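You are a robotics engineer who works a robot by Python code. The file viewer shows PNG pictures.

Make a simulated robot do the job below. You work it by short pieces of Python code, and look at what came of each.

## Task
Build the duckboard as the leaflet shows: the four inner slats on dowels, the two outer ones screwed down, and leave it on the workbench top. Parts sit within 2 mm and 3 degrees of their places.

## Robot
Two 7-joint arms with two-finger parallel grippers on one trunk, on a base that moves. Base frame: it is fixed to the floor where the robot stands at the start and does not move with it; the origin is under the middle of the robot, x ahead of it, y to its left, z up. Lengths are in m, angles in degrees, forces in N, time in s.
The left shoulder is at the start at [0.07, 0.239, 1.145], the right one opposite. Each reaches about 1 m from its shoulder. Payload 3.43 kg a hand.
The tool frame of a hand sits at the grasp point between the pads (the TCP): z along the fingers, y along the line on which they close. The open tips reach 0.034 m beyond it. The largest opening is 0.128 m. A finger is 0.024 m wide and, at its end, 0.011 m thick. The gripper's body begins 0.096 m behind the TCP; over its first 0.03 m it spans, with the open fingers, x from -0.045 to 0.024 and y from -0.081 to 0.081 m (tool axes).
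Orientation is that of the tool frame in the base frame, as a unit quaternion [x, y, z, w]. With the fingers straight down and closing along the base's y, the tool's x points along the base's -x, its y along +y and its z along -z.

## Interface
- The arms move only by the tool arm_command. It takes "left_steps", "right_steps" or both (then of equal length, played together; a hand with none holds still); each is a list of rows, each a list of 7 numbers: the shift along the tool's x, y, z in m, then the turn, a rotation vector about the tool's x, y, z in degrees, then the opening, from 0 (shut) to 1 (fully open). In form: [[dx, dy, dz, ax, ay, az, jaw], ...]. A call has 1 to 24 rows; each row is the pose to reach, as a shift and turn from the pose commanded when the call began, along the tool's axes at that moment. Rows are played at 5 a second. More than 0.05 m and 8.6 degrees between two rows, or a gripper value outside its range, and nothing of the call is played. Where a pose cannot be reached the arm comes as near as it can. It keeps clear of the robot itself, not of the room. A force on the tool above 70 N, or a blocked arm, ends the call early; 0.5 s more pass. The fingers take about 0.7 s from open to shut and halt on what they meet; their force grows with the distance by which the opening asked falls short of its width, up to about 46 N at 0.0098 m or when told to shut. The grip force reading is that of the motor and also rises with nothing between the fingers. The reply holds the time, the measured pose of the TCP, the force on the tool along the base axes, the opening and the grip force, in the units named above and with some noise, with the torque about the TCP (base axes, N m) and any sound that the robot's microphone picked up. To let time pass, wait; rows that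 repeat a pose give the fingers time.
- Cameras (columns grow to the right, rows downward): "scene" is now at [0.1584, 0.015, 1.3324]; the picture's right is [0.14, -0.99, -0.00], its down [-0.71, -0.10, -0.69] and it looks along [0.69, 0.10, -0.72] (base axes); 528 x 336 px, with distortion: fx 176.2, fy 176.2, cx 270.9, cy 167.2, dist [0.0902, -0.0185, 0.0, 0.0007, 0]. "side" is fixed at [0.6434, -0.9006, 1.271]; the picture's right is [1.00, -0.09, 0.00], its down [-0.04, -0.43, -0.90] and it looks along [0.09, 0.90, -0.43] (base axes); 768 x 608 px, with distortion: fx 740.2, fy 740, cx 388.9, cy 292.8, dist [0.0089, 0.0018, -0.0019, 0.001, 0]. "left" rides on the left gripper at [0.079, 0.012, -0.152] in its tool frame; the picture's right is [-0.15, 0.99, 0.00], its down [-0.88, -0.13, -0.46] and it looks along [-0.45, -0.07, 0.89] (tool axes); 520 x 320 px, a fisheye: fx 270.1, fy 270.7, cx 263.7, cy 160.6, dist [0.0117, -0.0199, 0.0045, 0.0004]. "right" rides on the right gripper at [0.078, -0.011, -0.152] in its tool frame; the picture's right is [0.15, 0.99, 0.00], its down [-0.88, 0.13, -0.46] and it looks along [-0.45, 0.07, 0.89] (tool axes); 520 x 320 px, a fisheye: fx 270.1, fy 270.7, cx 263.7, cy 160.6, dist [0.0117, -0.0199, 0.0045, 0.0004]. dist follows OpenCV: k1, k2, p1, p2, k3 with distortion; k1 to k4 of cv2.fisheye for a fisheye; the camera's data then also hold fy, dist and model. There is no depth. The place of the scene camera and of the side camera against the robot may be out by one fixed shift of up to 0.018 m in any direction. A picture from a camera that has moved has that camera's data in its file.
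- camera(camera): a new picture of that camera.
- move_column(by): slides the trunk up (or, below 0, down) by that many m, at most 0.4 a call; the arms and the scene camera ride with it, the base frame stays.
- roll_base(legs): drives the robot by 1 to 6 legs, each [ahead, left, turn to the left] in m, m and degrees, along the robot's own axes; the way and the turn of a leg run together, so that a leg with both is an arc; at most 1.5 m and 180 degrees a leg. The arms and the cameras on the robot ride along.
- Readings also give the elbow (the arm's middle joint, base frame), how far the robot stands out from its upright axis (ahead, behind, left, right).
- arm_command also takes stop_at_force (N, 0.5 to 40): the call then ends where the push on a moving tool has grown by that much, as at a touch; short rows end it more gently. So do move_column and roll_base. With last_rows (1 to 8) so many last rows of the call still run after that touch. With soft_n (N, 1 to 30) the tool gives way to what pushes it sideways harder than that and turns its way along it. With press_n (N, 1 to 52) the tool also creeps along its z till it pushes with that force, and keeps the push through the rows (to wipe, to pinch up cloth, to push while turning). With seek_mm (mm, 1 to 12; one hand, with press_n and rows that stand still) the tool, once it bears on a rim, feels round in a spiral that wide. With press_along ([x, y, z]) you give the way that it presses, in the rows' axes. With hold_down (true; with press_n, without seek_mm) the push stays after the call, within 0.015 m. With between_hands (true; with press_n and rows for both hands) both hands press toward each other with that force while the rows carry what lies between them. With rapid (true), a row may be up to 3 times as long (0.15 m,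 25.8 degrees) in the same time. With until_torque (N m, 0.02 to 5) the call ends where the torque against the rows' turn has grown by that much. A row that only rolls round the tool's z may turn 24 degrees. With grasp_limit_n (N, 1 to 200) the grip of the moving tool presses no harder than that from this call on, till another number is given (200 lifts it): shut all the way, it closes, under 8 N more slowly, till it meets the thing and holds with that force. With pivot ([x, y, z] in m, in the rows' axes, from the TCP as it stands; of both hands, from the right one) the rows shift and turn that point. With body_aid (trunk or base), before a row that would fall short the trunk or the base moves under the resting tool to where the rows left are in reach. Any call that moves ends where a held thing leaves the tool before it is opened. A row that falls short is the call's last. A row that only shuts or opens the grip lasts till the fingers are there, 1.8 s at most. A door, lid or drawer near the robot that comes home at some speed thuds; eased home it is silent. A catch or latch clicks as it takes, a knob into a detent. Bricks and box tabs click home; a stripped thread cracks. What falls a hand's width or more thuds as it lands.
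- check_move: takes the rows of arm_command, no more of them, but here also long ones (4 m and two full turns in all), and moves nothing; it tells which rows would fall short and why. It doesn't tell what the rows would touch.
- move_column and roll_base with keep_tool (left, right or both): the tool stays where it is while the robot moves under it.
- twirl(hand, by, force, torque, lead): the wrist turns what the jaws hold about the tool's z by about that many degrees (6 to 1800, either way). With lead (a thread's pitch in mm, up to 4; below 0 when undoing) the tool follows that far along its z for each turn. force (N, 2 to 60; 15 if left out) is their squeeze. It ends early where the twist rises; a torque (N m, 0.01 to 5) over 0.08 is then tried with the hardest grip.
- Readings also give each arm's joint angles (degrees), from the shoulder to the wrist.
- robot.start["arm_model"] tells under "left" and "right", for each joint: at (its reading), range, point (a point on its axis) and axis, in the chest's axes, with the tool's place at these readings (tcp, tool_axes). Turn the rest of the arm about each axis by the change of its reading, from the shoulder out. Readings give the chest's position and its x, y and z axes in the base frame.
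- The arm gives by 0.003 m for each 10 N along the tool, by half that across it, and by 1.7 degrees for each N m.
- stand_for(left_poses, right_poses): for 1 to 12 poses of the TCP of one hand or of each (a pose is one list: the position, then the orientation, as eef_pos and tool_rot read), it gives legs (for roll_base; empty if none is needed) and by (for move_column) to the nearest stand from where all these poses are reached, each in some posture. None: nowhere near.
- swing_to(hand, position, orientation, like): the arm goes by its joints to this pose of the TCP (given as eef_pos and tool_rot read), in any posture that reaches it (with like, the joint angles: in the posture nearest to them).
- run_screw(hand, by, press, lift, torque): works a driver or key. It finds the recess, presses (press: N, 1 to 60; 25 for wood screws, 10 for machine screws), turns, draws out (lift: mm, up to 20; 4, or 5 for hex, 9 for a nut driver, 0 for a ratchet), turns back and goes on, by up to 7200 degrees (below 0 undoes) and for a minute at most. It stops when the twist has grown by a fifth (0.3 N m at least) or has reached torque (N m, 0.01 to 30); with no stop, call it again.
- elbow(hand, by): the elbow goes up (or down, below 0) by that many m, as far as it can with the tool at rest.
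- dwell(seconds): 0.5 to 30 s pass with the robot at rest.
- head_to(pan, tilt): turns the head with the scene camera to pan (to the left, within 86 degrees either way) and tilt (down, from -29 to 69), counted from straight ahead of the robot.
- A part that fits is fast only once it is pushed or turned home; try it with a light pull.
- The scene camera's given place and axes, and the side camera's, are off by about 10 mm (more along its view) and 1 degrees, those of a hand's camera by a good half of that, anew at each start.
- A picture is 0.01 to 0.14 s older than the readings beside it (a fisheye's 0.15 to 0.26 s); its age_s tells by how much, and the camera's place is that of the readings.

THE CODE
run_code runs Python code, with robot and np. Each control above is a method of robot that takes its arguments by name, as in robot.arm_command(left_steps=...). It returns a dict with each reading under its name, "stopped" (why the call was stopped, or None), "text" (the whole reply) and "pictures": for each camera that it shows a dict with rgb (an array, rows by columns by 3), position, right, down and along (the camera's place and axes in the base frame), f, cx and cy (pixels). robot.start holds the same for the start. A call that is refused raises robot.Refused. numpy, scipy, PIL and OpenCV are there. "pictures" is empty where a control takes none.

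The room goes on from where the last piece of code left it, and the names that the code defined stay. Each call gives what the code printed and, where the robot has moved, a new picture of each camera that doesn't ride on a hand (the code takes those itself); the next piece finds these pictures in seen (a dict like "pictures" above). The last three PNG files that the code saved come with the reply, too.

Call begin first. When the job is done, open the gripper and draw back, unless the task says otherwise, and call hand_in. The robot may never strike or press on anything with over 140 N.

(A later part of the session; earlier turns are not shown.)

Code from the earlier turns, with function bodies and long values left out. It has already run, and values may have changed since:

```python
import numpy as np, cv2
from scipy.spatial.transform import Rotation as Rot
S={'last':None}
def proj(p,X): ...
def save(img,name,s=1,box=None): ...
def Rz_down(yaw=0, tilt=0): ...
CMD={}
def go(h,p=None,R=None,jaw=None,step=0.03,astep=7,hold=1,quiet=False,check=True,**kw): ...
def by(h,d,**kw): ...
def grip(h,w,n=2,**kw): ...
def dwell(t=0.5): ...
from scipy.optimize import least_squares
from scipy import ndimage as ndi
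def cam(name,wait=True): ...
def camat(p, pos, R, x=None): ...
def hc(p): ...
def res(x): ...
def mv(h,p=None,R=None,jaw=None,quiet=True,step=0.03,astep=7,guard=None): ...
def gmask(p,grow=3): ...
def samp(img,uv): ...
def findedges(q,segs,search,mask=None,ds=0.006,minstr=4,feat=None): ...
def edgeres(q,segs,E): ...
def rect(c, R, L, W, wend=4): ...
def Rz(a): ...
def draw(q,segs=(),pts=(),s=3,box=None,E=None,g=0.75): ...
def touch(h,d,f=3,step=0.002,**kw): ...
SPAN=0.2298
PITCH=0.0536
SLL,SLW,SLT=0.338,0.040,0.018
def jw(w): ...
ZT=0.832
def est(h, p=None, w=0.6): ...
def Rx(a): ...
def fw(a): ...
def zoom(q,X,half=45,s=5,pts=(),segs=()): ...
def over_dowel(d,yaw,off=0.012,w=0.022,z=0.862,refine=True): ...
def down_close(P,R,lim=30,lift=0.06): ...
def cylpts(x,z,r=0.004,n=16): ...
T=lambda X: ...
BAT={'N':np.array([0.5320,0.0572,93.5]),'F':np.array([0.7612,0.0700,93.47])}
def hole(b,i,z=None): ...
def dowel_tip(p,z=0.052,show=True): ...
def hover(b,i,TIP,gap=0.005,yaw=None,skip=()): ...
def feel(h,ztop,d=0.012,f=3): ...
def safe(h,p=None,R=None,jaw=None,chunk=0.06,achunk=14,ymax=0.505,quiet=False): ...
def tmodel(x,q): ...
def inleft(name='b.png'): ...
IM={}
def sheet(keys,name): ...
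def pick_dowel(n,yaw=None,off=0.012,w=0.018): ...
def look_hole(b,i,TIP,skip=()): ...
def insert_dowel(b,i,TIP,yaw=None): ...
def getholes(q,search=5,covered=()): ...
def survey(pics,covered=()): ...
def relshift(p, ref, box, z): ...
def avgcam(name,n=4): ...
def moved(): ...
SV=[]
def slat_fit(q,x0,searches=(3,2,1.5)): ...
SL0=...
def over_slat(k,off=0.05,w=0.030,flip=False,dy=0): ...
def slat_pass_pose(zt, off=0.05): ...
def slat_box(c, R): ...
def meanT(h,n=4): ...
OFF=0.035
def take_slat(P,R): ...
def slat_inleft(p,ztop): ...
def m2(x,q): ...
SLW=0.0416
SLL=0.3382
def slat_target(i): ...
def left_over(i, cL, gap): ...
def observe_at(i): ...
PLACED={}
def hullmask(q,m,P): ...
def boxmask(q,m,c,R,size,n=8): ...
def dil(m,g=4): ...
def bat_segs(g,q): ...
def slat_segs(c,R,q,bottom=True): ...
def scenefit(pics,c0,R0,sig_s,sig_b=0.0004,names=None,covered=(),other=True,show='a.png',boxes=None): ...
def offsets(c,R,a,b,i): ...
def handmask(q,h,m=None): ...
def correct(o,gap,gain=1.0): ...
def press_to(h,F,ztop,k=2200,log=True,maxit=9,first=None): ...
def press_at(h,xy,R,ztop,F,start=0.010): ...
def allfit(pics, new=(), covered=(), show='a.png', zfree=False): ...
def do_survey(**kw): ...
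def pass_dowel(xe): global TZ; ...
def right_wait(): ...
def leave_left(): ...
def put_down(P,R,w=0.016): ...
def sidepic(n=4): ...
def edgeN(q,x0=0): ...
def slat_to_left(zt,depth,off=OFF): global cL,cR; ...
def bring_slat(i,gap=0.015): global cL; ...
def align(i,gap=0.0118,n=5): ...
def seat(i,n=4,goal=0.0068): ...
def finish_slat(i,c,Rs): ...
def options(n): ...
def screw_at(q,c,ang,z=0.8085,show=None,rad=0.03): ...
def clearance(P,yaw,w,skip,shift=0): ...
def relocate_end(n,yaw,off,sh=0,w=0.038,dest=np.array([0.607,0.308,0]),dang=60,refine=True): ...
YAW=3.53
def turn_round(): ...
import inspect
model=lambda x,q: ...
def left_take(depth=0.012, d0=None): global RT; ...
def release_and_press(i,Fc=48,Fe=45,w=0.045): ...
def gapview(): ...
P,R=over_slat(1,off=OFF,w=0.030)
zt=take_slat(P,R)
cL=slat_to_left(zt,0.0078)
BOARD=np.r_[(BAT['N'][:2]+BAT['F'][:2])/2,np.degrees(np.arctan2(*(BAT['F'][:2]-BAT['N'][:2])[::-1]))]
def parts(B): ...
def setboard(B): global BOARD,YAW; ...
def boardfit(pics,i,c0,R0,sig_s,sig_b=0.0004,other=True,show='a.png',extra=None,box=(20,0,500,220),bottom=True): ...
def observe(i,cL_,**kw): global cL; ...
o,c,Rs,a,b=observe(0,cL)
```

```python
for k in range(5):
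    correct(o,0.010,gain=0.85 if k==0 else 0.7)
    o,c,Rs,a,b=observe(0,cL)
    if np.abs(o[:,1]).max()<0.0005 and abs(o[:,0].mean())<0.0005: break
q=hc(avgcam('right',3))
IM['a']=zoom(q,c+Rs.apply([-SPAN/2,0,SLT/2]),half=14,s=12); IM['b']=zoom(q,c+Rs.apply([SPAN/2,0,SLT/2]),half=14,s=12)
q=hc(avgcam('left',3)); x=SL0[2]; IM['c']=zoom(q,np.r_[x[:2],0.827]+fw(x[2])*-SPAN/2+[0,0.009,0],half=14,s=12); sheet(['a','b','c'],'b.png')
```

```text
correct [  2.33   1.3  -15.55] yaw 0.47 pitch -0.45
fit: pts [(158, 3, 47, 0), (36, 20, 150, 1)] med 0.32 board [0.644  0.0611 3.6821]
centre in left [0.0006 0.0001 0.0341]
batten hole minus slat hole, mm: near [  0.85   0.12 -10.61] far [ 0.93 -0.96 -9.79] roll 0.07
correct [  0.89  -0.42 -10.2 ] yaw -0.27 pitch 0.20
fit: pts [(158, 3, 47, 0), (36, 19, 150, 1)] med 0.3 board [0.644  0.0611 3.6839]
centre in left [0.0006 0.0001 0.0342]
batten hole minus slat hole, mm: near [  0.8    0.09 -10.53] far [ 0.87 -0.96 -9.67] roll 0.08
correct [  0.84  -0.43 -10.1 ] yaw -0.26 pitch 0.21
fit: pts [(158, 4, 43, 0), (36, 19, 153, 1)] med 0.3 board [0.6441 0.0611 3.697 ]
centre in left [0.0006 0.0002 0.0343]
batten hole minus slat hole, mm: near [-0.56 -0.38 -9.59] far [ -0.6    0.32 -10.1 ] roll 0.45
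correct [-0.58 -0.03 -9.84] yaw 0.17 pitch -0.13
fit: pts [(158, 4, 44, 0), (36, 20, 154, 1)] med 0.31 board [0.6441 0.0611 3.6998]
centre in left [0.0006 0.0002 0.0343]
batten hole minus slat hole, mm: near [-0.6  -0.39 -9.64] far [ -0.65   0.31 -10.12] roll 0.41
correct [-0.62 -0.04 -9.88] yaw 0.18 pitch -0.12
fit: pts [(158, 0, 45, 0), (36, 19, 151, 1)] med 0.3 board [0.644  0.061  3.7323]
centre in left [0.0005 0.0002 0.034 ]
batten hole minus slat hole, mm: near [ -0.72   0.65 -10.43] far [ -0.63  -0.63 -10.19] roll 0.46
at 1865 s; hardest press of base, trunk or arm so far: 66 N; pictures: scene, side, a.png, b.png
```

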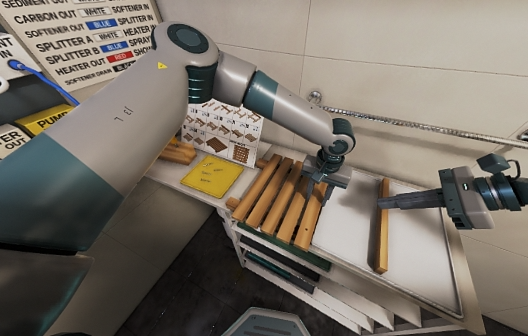

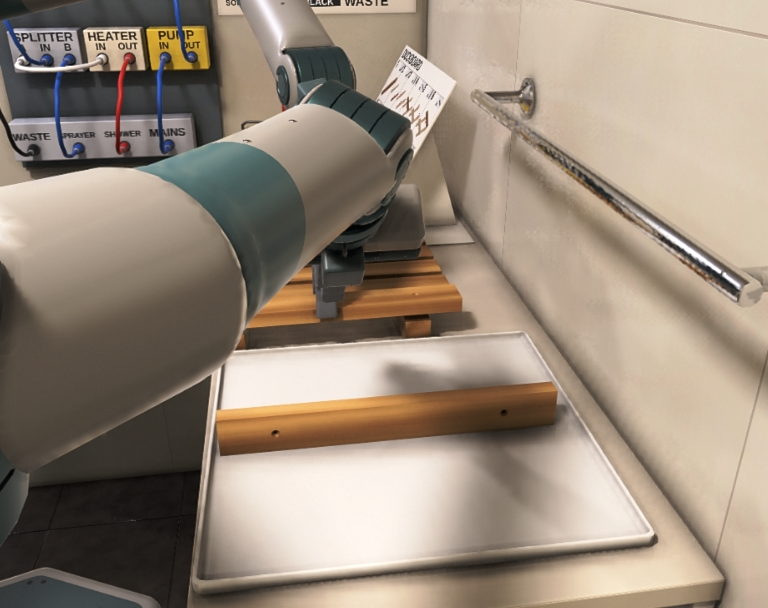

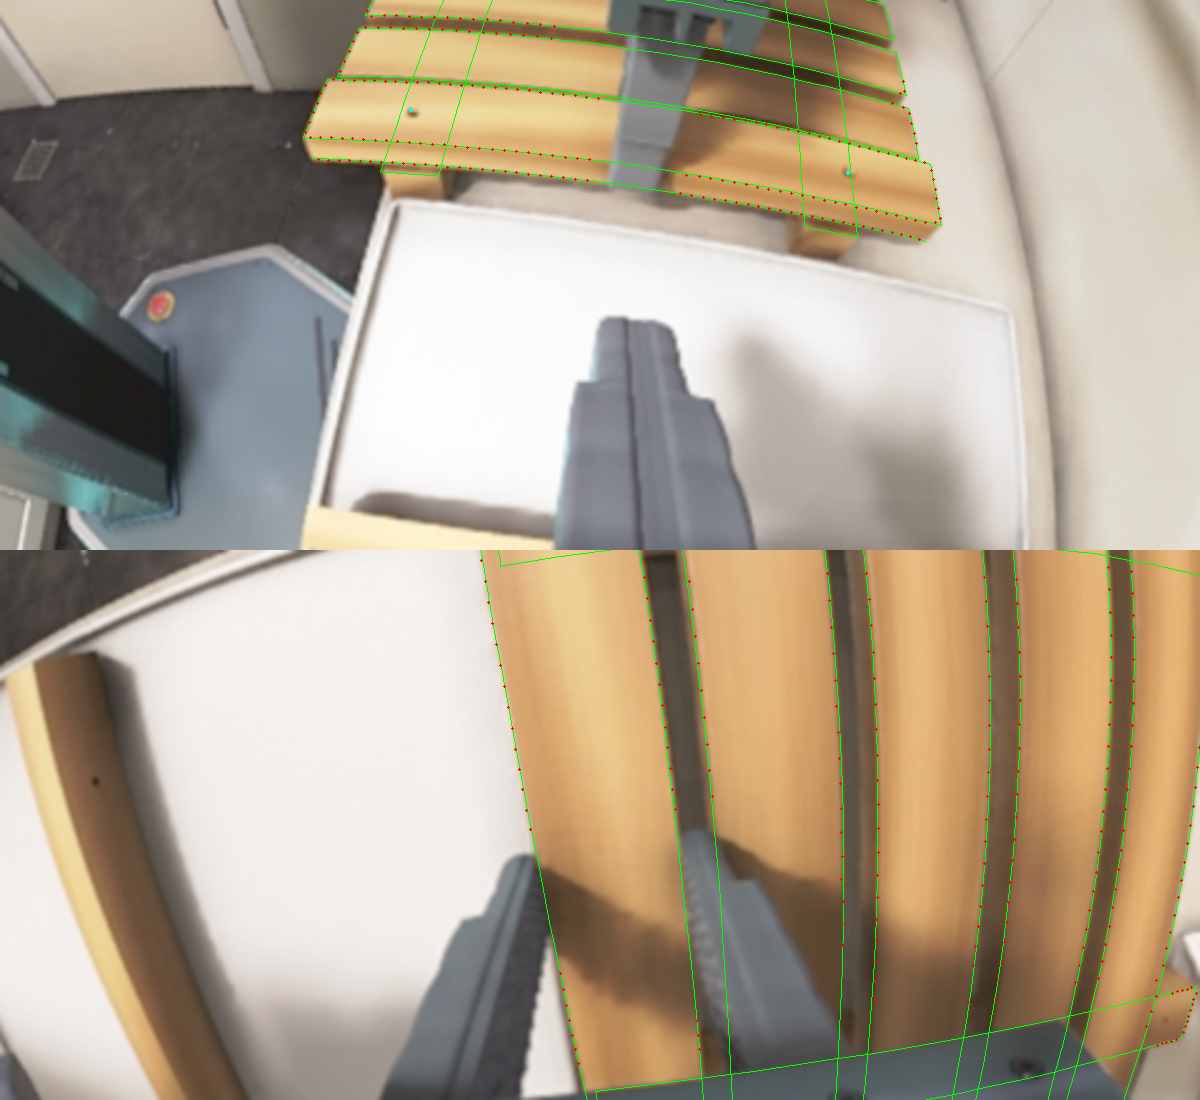

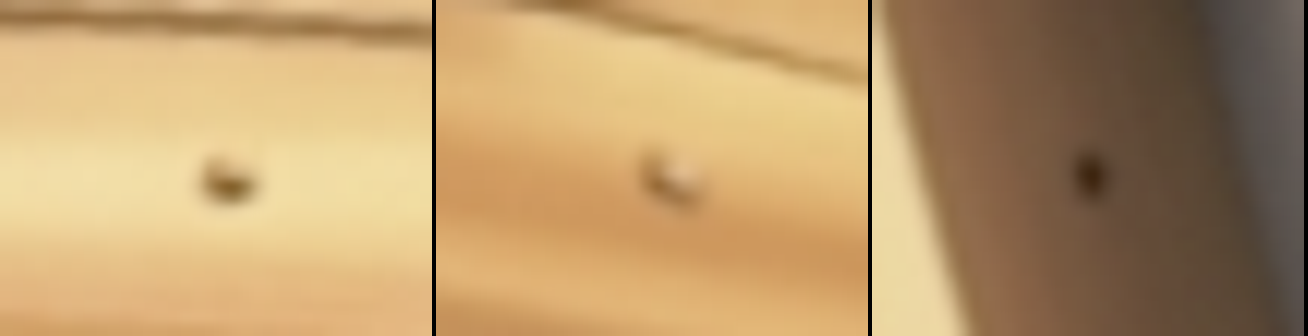

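```python
r=touch('left',[-0.0002,0,-0.0125],f=3,step=0.001); print(r['stopped'] is not None, dwell()['left_mean force'], S['last']['left_wrist_torque'])
o,c,Rs,a,b=observe(0,cL)
```

```text
>> stopped in row 13 (left hand): force
True [0.03, -0.03, -2.1] [0.0, -0.02, 0.02]
fit: pts [(153, 0, 72, 0), (34, 16, 149, 0)] med 0.32 board [0.644  0.0611 3.7501]
centre in left [0.0003 0.0002 0.0337]
batten hole minus slat hole, mm: near [ 0.78  0.43 -1.33] far [ 0.83 -0.29 -1.51] roll 0.73
at 1870 s; hardest press of base, trunk or arm so far: 66 N; pictures: scene, side, a.png
```

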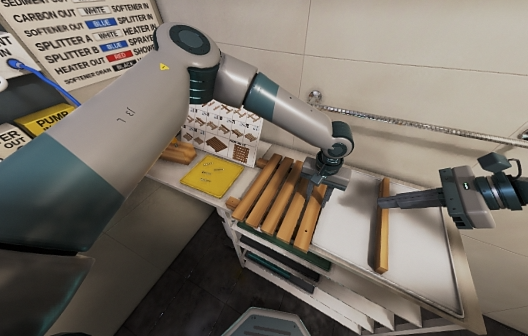

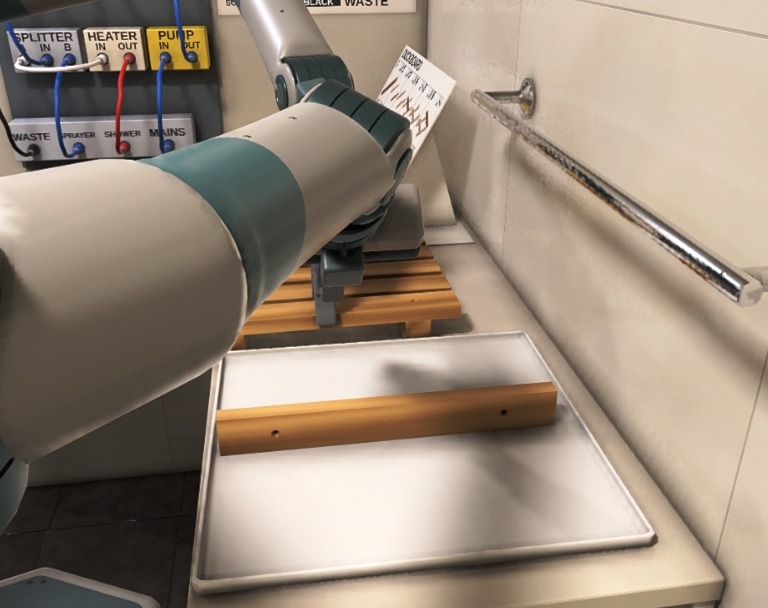

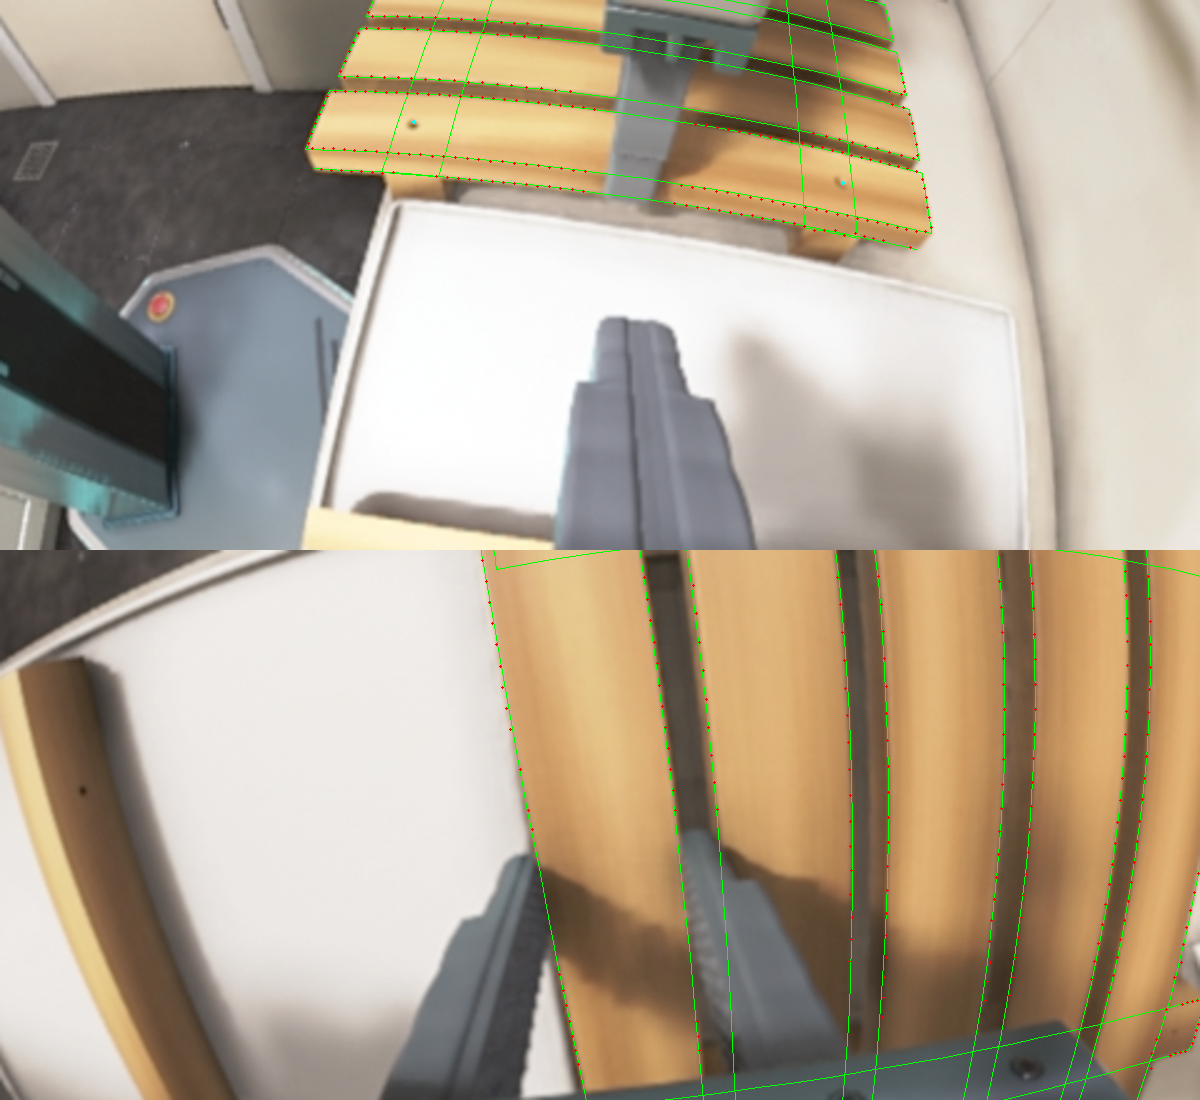

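```python
r=by('left',[0.0007,0,-0.0012],check=False,quiet=True,hold=3); print(r['left_mean force'],r['left_wrist_torque'])
o,c,Rs,a,b=observe(0,cL)
```

```text
[-0.37, 0.36, 2.42] [-0.1, 0.41, -0.13]
fit: pts [(154, 0, 72, 0), (35, 16, 151, 1)] med 0.32 board [0.6441 0.061  3.7211]
centre in left [0.0006 0.0002 0.0336]
batten hole minus slat hole, mm: near [-0.28 -0.25 -1.2 ] far [-0.25 -0.63 -1.39] roll 0.63
at 1872 s; hardest press of base, trunk or arm so far: 66 N; pictures: scene, side, a.png
```

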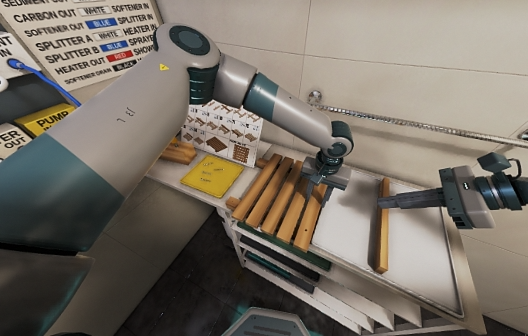

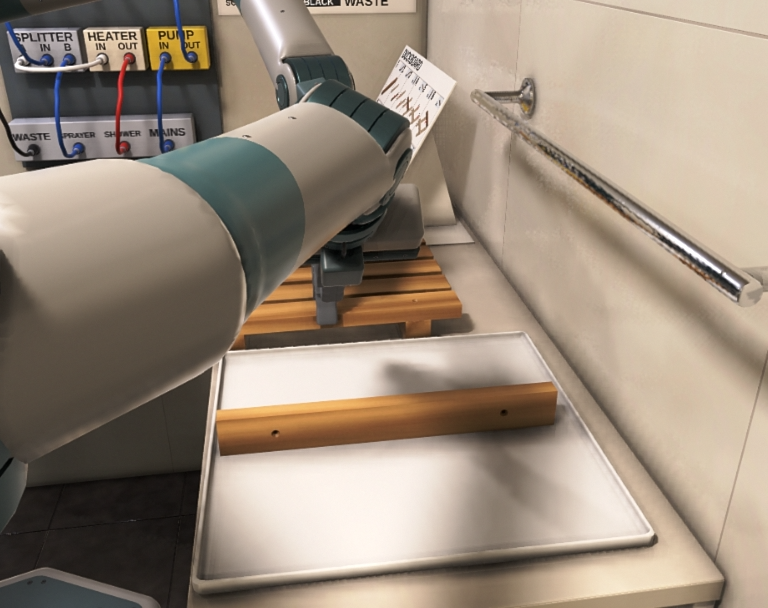

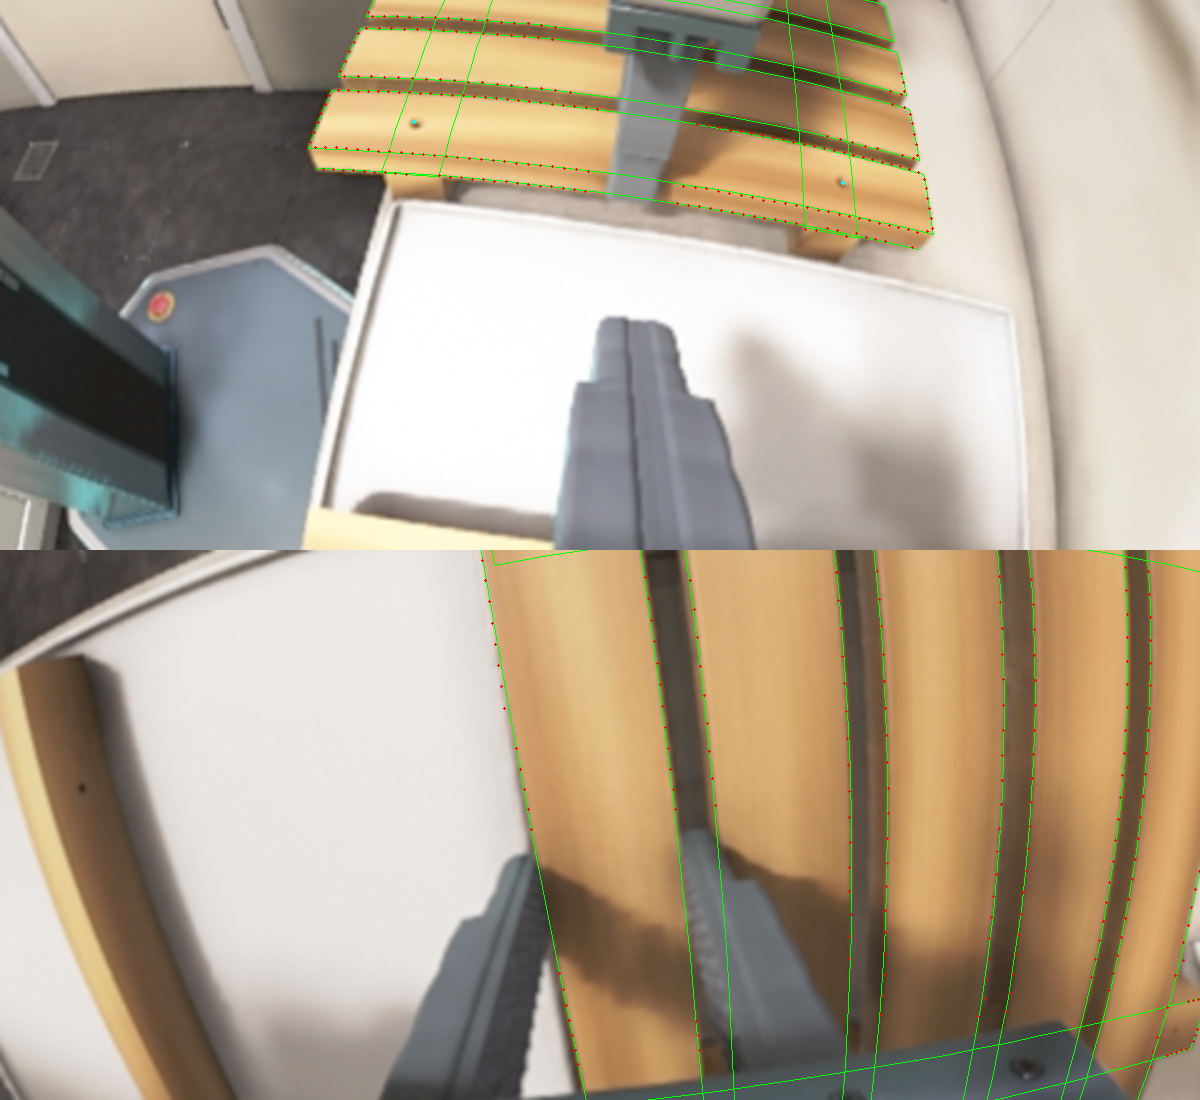

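```python
r=grip('left',0.0445,n=3,quiet=True); print(r['left_width'],r['left_wrist_force'])
r=by('left',[0,0,0.012],check=False,quiet=True,step=0.002); print(r['left_width'],r['left_wrist_force'])
r=by('left',[0,0,0.05],check=False,quiet=True)
mv('left',[0.66,0.16,0.97],Rz_down(3)); mv('left',[0.61,0.36,0.97],Rz_down(30,0))
P=CMD['right'][0]; mv('right',[0.65,P[1],1.0],Rz_down(-86.5,0))
def survey_outer(i,c,Rs,show='a.png'):
    y=slat_target(i)[0][1]; SV=[]
    for P,yaw in [([0.645,y+0.06,0.98],-86.5),([0.60,y,1.0],3.5),([0.68,y,0.95],3.5)]:
        mv('right',P,Rz_down(yaw),jaw=0.6); SV.append(avgcam('right',3))
    c0=np.r_[c[:2],ZT+SLT/2]; R0=Rz(Rs.as_euler('xyz',degrees=True)[2])
    c,R,a,b,cs,B=boardfit(SV,i,c0,R0,[.002,.002,1e-5,1e-5,1e-5,.01],sig_b=0.001,other=False,show=show,box=(20,0,500,270),bottom=False)
    setboard(B); o=offsets(c,R,a,b,i)
    return o,c,R,cs
o,c,Rs,cs=survey_outer(0,c,Rs)
```

```text
0.0442 [0.4, -0.3, 0.6]
0.0442 [0.9, -0.8, 0.3]
fit: pts [(75, 0, 126, 0), (115, 18, 170, 1), (87, 21, 136, 2)] med 0.55 board [0.6442 0.0603 3.6644]
batten hole minus slat hole, mm: near [-1.01 -2.41 -0.  ] far [-1.01 -2.4  -0.  ] roll -0.00
at 1898 s; hardest press of base, trunk or arm so far: 66 N; pictures: scene, side, a.png
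```

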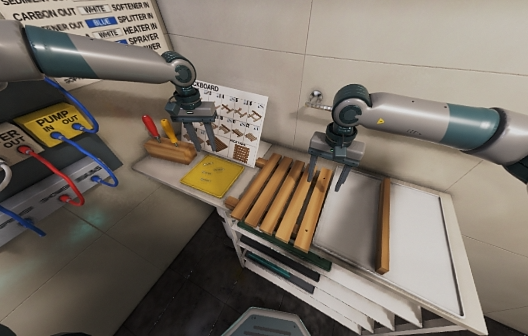

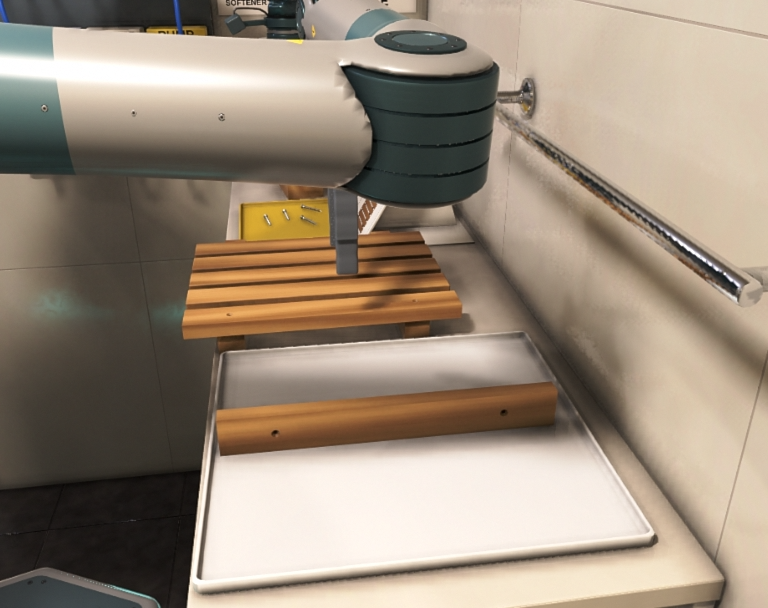

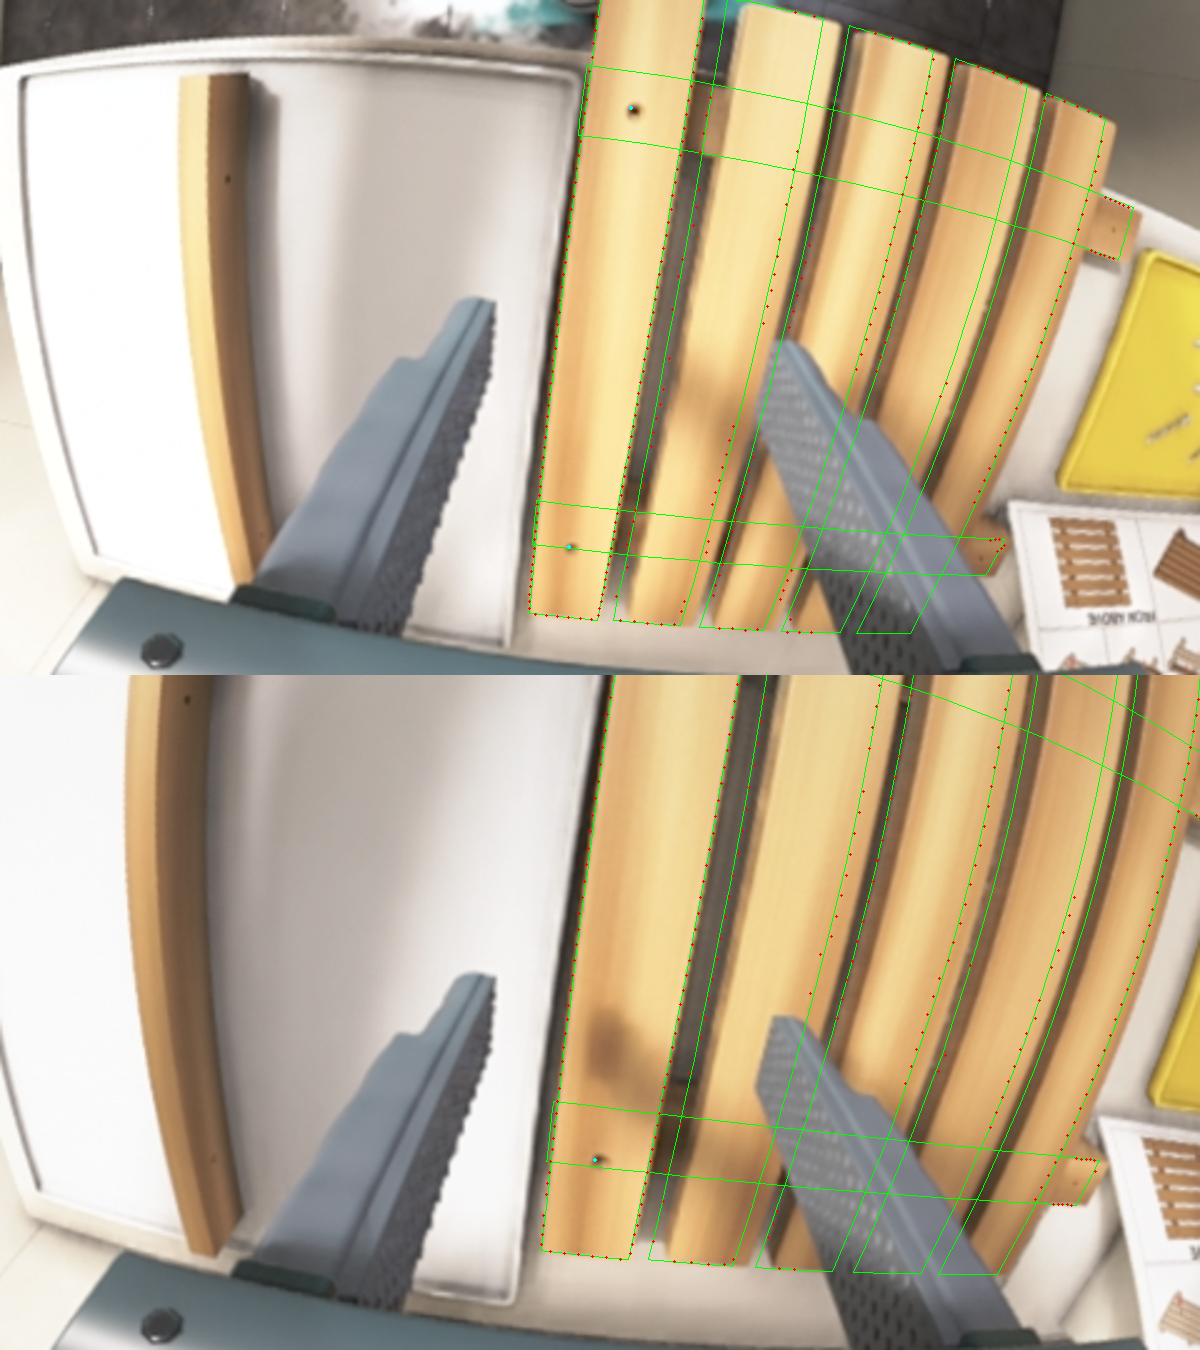

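```python
def survey_outer(i,c,Rs,show='a.png',new=True,tries=((0,0,0),)):
    global SV
    if new:
        y=slat_target(i)[0][1]; SV=[]; s=1 if i==0 else -1
        for P,yaw in [([0.68,y,0.95],3.5),([0.60,y+0.03*s,1.0],3.5),([0.645,y+0.07,0.98],-86.5)]:
            mv('right',P,Rz_down(yaw),jaw=0.1); SV.append(avgcam('right',3))
        SV=SV[::-1]
    c0=np.r_[c[:2],ZT+SLT/2]; R0=Rz(Rs.as_euler('xyz',degrees=True)[2])
    c,R,a,b,cs,B=boardfit(SV,i,c0,R0,[.002,.002,1e-5,1e-5,1e-5,.01],sig_b=0.001,other=False,show=show,box=(20,0,500,270),bottom=False)
    setboard(B); o=offsets(c,R,a,b,i)
    return o,c,R,cs
setboard(BOARD+[0,0.008,0])
o,c,Rs,cs=survey_outer(0,c,Rs)
o,c,Rs,cs=survey_outer(0,c,Rs,new=False)
```

```text
right [ 0.6037 -0.0339  1.0011] err [-0.0037 -0.0015 -0.0011] [0.1145 0.0035 0.1778]
right elbow [0.7165, -0.3474, 1.1868] q [90.9, 25.2, -80.4, 119.8, -84.5, 98.4, -66.6] chest [0.1398, -0.1544, 1.1748] base [0.1345, -0.1576, 21.5]
fit: pts [(79, 2, 261, 0), (62, 40, 232, 2), (43, 28, 244, 1)] med 0.39 board [0.6437 0.0673 3.6301]
batten hole minus slat hole, mm: near [-1.78  5.56 -0.  ] far [-1.76  5.29 -0.  ] roll -0.00
fit: pts [(79, 1, 261, 0), (62, 40, 232, 2), (43, 30, 244, 1)] med 0.39 board [0.6436 0.0671 3.6305]
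batten hole minus slat hole, mm: near [-1.79  5.57 -0.  ] far [-1.78  5.29 -0.  ] roll -0.00
at 1904 s; hardest press of base, trunk or arm so far: 66 N; pictures: scene, side, a.png
```

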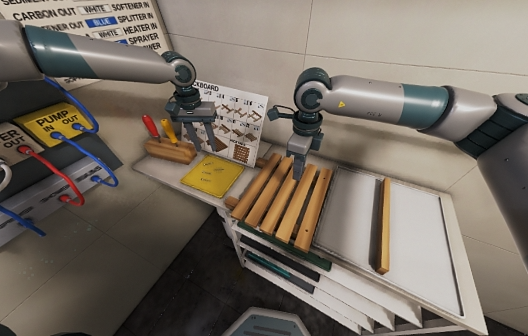

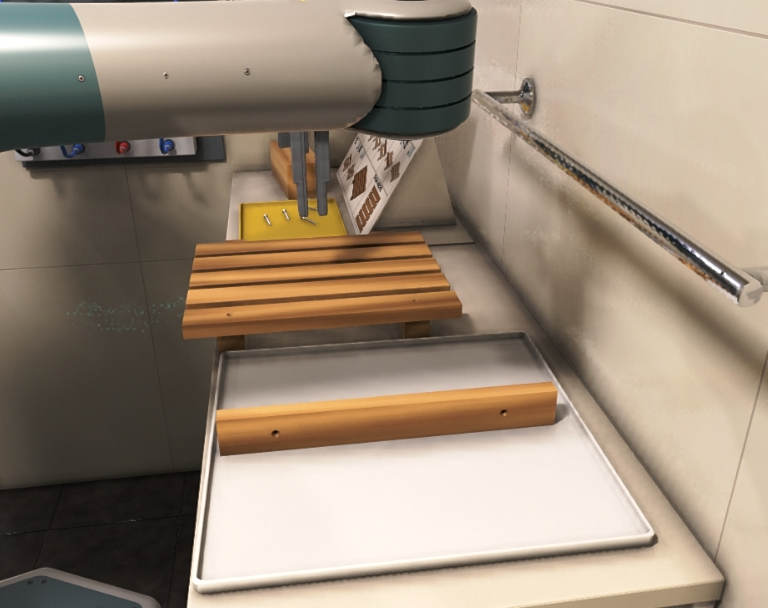

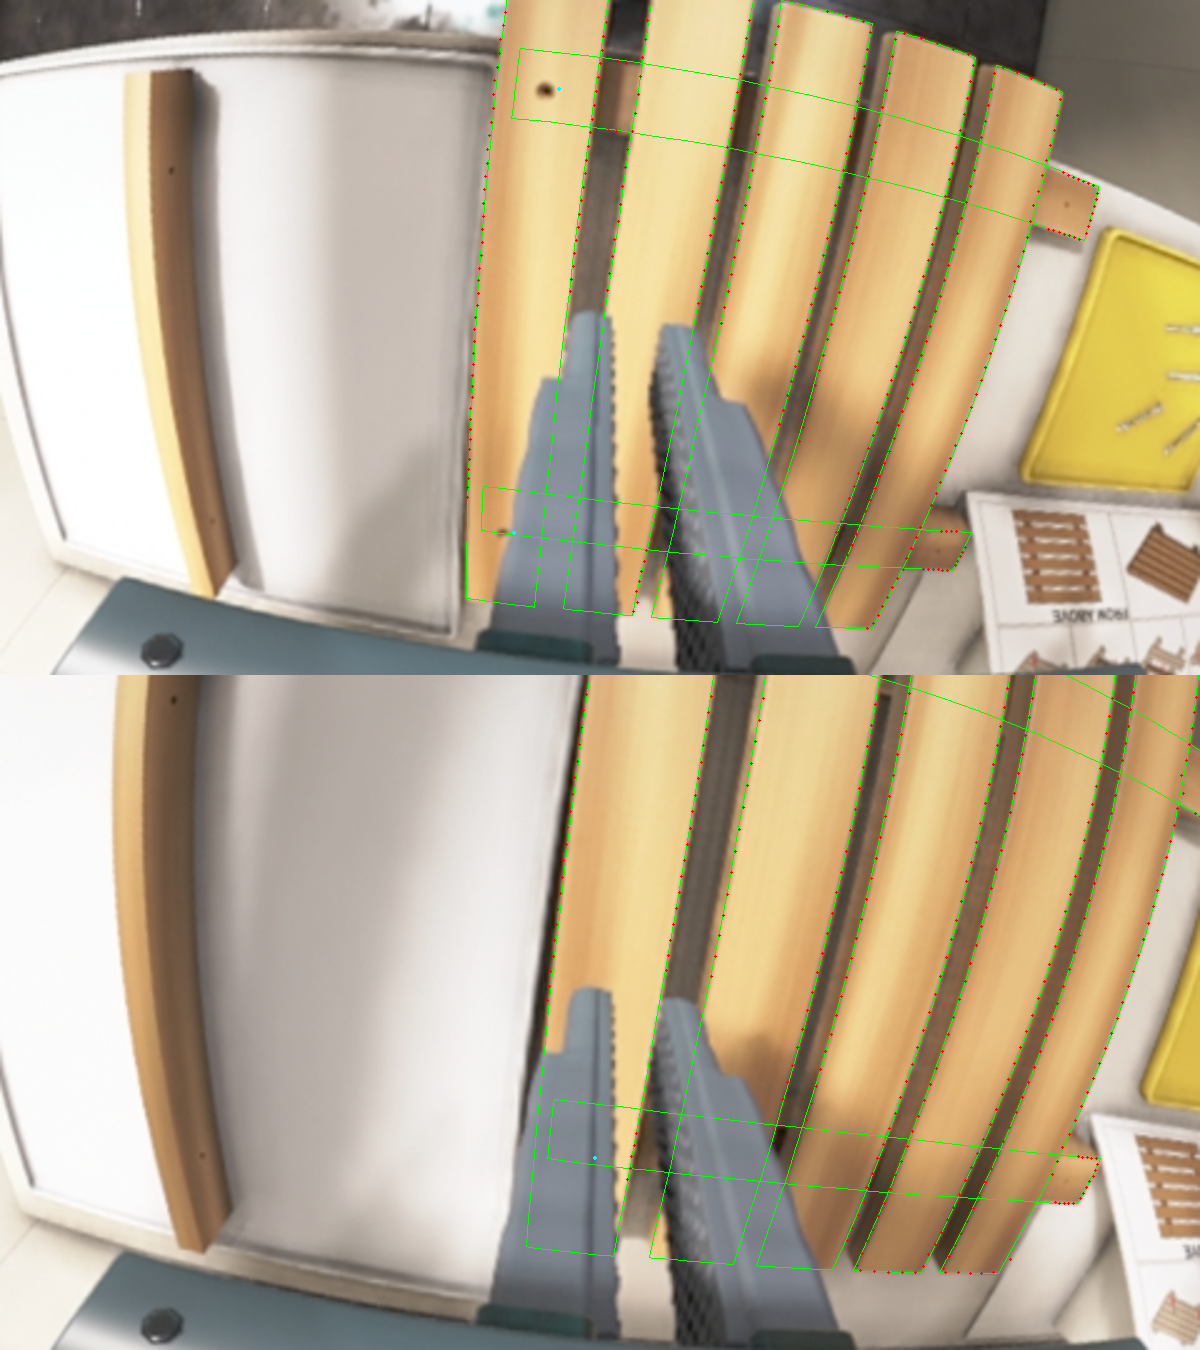

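```python
def flush_end(i,c,far=True,f=3):
    # two fingers, one on the loose slat's end and one on its neighbour's
    j=1 if i==0 else 4; d=fw(YAW); n=fw(YAW+90); g=np.r_[PLACED[j][:2],0]; s=1 if far else -1
    mid=g+n*((np.r_[c[:2],0]-g)@n)/2; pro=max(0,s*((np.r_[c[:2],0]-g)@d))
    R=Rot.from_rotvec(n*(-25 if far else 0),degrees=True)*Rz_down(YAW)
    E=mid+d*s*SLL/2+[0,0,ZT+SLT]; P=E-R.apply([0.012*s,0,0.025])
    P0=P+d*s*(pro+0.004)
    mv('right',P0+[-0.02 if far else 0,0,0.06],R,jaw=jw(0.044)); mv('right',P0+[0,0,0.02],R); est('right',w=1.0)
    r=go('right',P0,R,step=0.004,stop_at_force=3,check=False,quiet=True)
    if r['stopped']: raise RuntimeError('met something')
    r=go('right',P+d*s*0.0008,R,step=0.001,check=False,quiet=True,hold=3); print(r['right_mean force'])
    for k in range(6):
        if np.array(r['right_mean force'])@d*s>f: break
        r=by('right',-d*s*0.0006,check=False,quiet=True,hold=3); print(r['right_mean force'],r['right_wrist_torque'])
    q=hc(cam('right')); IM['a']=zoom(q,E,half=60,s=4); sheet(['a'],'b.png')
    by('right',d*s*0.005,check=False,quiet=True,step=0.003); by('right',[0,0,0.03],check=False,quiet=True)
    mv('right',CMD['right'][0]+[-0.04 if far else 0.02,0,0.03])
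flush_end(0,c)
```

```text
[0.95, -0.04, 1.0]
[2.12, 0.27, 2.76] [-0.02, -0.1, 0.0]
[2.66, 0.11, 2.69] [-0.01, -0.11, 0.04]
[3.35, -0.46, 2.66] [-0.03, -0.11, 0.0]
at 1919 s; hardest press of base, trunk or arm so far: 66 N; pictures: scene, side, b.png
```

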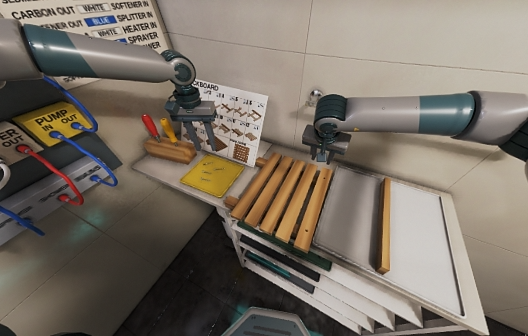

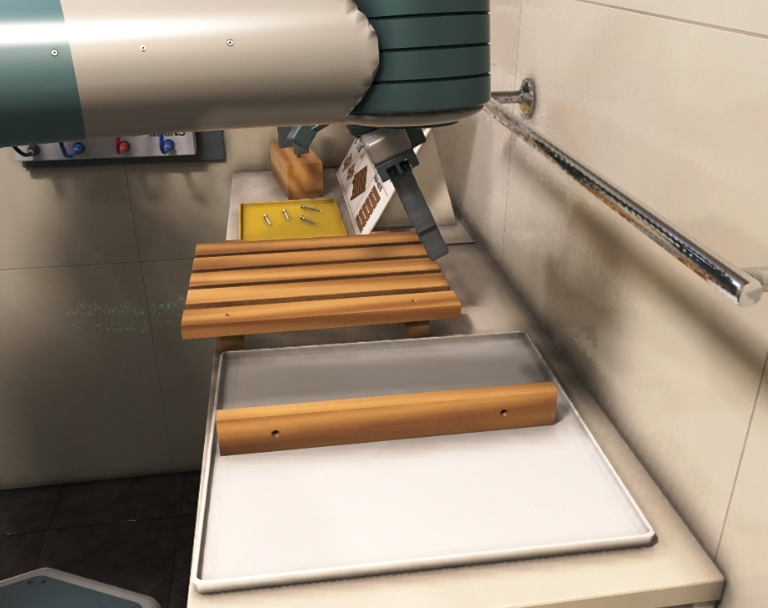

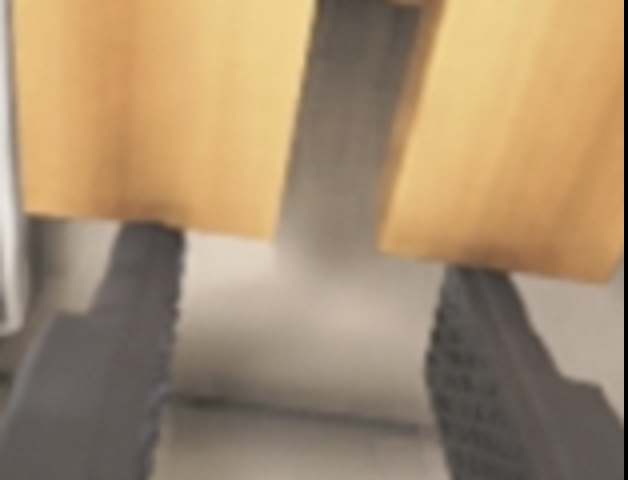

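```python
def flush_side(i,b,out,f=2.8,h='right'):
    s=-1 if i==0 else 1; n=fw(YAW+90); R=Rz_down(YAW-90)
    E=hole(b,i)+n*s*0.0207; P=E+n*s*0.012; P[2]=ZT-0.007+0.034; P0=P+n*s*(max(out,0)+0.004)
    mv(h,P0+[0,0,0.07],R,jaw=0); mv(h,P0+[0,0,0.032],R); est(h,w=1.0)
    r=go(h,P0,R,step=0.004,stop_at_force=3,check=False,quiet=True)
    if r['stopped']: raise RuntimeError('met something')
    f0=np.array(dwell()[h+'_mean force'])
    r=go(h,P+n*s*0.0012,R,step=0.001,check=False,quiet=True,hold=3); print(np.array(r[h+'_mean force'])-f0)
    for k in range(7):
        if (np.array(r[h+'_mean force'])-f0)@n*s>f: break
        r=by(h,-n*s*0.0006,check=False,quiet=True,hold=3); print(np.array(r[h+'_mean force'])-f0)
    by(h,n*s*0.003,check=False,quiet=True,step=0.003); by(h,[0,0,0.06],check=False,quiet=True)
mv('right',[0.72,-0.07,0.96],Rz_down(YAW))
flush_side(0,'F',0.0055); flush_side(0,'N',0.0055)
c0,y0=slat_target(0)
o,c,Rs,cs=survey_outer(0,c0,Rz(y0))
o,c,Rs,cs=survey_outer(0,c,Rs,new=False)
```

```text
[ 0.26  0.06 -0.19]
[ 0.21  0.01 -0.23]
[ 0.06  0.09 -0.15]
[ 0.17 -0.23 -0.38]
[ 0.26 -1.44 -0.48]
[ 1.18 -2.19 -0.62]
[-0.1  -2.81  0.2 ]
[ 0.26 -4.19  0.31]
[-0.02 -1.65  0.27]
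[-0.09 -3.13  0.27]
fit: pts [(82, 1, 261, 0), (54, 40, 236, 2), (44, 34, 251, 2)] med 0.39 board [0.6435 0.0681 3.8016]
batten hole minus slat hole, mm: near [ 1.43 -0.57 -0.  ] far [ 1.42 -0.45 -0.  ] roll -0.00
fit: pts [(82, 2, 261, 0), (54, 40, 236, 2), (44, 34, 251, 2)] med 0.4 board [0.6434 0.0683 3.8089]
batten hole minus slat hole, mm: near [ 1.44 -0.56 -0.  ] far [ 1.43 -0.46 -0.  ] roll -0.00
at 1959 s; hardest press of base, trunk or arm so far: 66 N; pictures: scene, side, a.png
```

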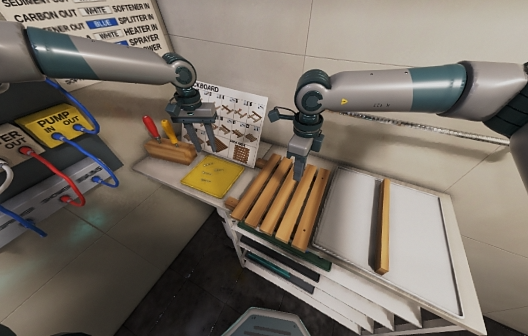

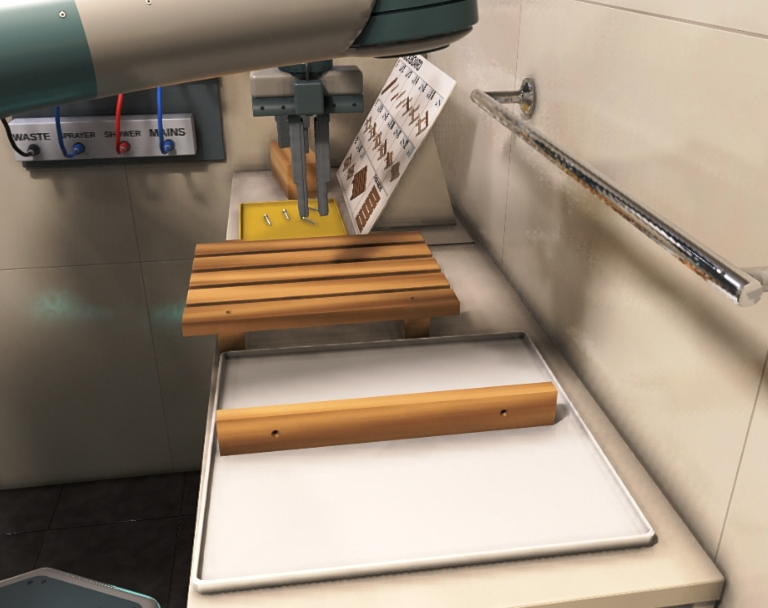

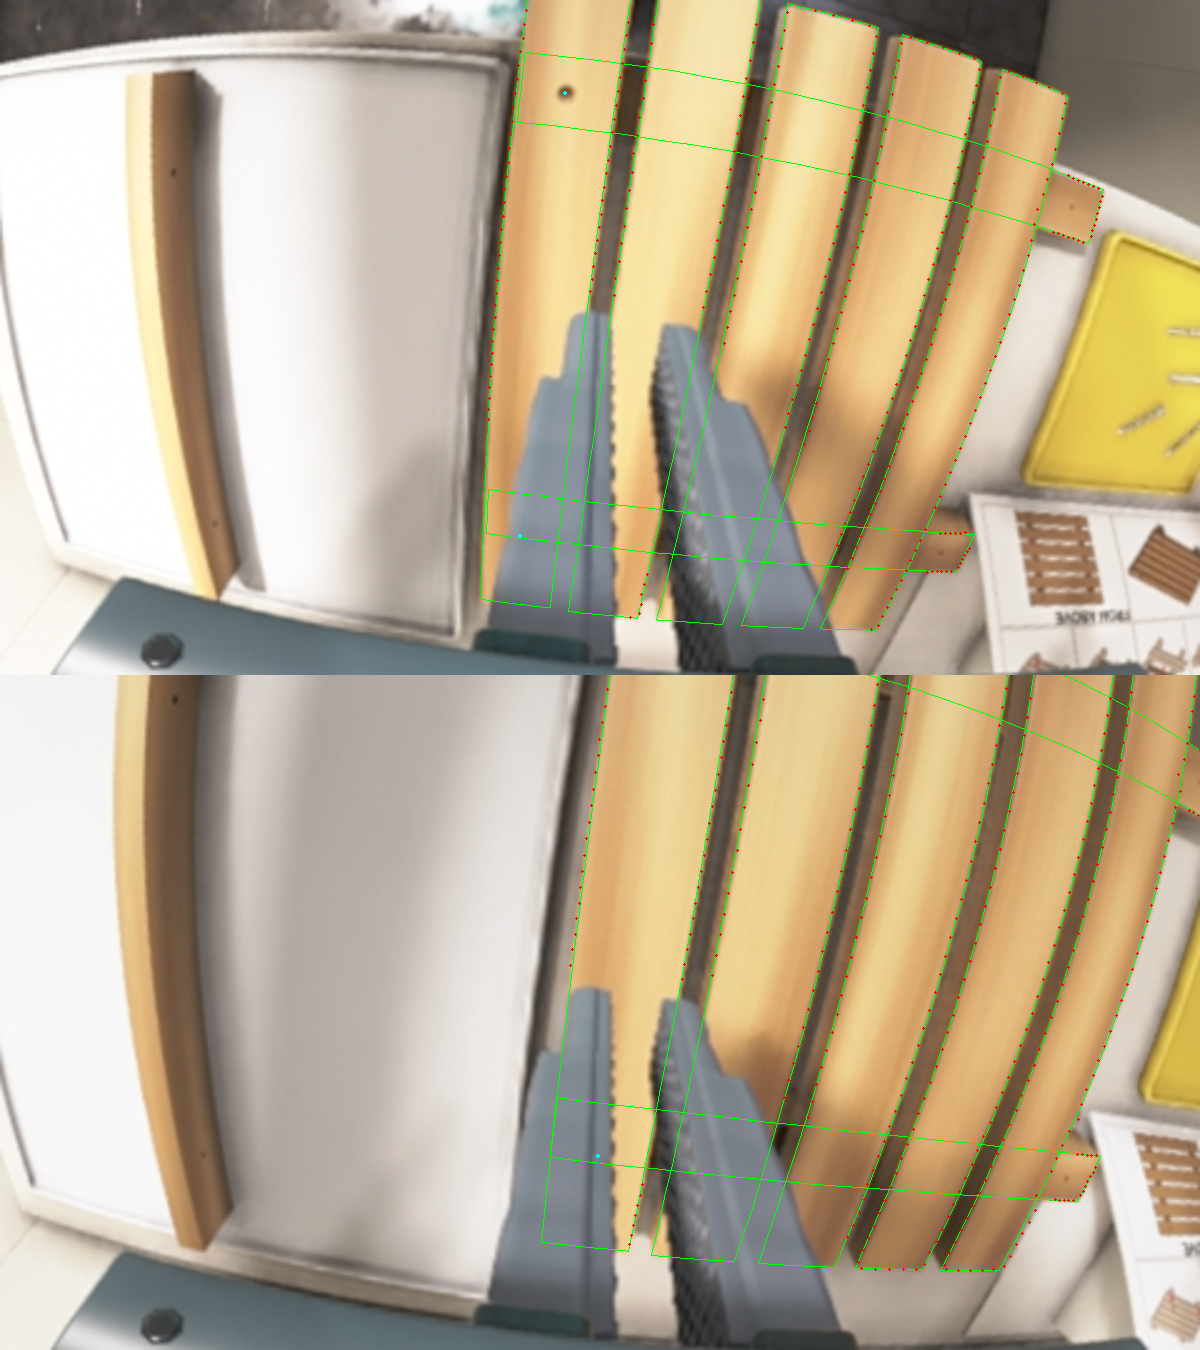

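```python
def ends(i,show='a.png'):
    ids=[0,1,2] if i==0 else [5,4,3]; d=fw(YAW); n=fw(YAW+90); _,_,sl=parts(BOARD); out=[]; ims=[]
    mid=np.r_[sl[ids[1]][:2],0]
    for s,P,yaw in [(-1,mid-d*0.12+[0,0,0.95],YAW),(1,mid+d*0.10+[0,0,0.95],YAW)]:
        mv('right',P,Rz_down(yaw),jaw=1.0); q=hc(avgcam('right',4)); res=[]
        for k in ids:
            g=np.r_[sl[k][:2],ZT+SLT]; ts=np.arange(-0.005,0.005,0.0001); e=[]
            for v in (-0.012,-0.004,0.004,0.012):
                X=np.array([[g+d*s*(SLL/2+t)+n*(v+w) for w in (-0.003,-0.001,0.001,0.003)] for t in ts])
                I=samp(q['rgb'].astype(float),proj(q,X.reshape(-1,3)).reshape(len(ts),4,2)).mean(1)
                gr=np.linalg.norm(ndi.gaussian_filter1d(I,6,axis=0,order=1),axis=1); w_=np.clip(gr-0.6*gr.max(),0,None); e.append((ts*w_).sum()/w_.sum()*s*1000)
            res.append(np.round(e,2)); 
        print('near' if s<0 else 'far',res); m=[x.mean() for x in res]; out.append(m[0]-(2*m[1]-m[2])*0.5-m[1]*0.5)
        ims.append(zoom(q,mid+d*s*SLL/2+[0,0,ZT+SLT],half=110,s=3,segs=sum([rect(np.r_[sl[k][:2],ZT+SLT],Rz(YAW),SLL,SLW) for k in ids],[])))
    IM['a'],IM['b']=ims; sheet(['a','b'],show); print('slat is too far by mm',np.round(out,2)); return np.mean(out)
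ends(0)
```

```text
near [array([-2.78, -3.85, -3.91, -3.83]), array([-3.8 , -2.81, -2.18, -2.61]), array([-2.06, -1.77, -1.57, -0.86])]
far [array([ 0.19,  0.21,  0.03, -0.05]), array([-0.09, -0.32, -0.22, -0.24]), array([-0.68, -0.23,  0.19, -0.13])]
slat is too far by mm [-0.1   0.32]
at 1965 s; hardest press of base, trunk or arm so far: 66 N; pictures: scene, side, a.png
```

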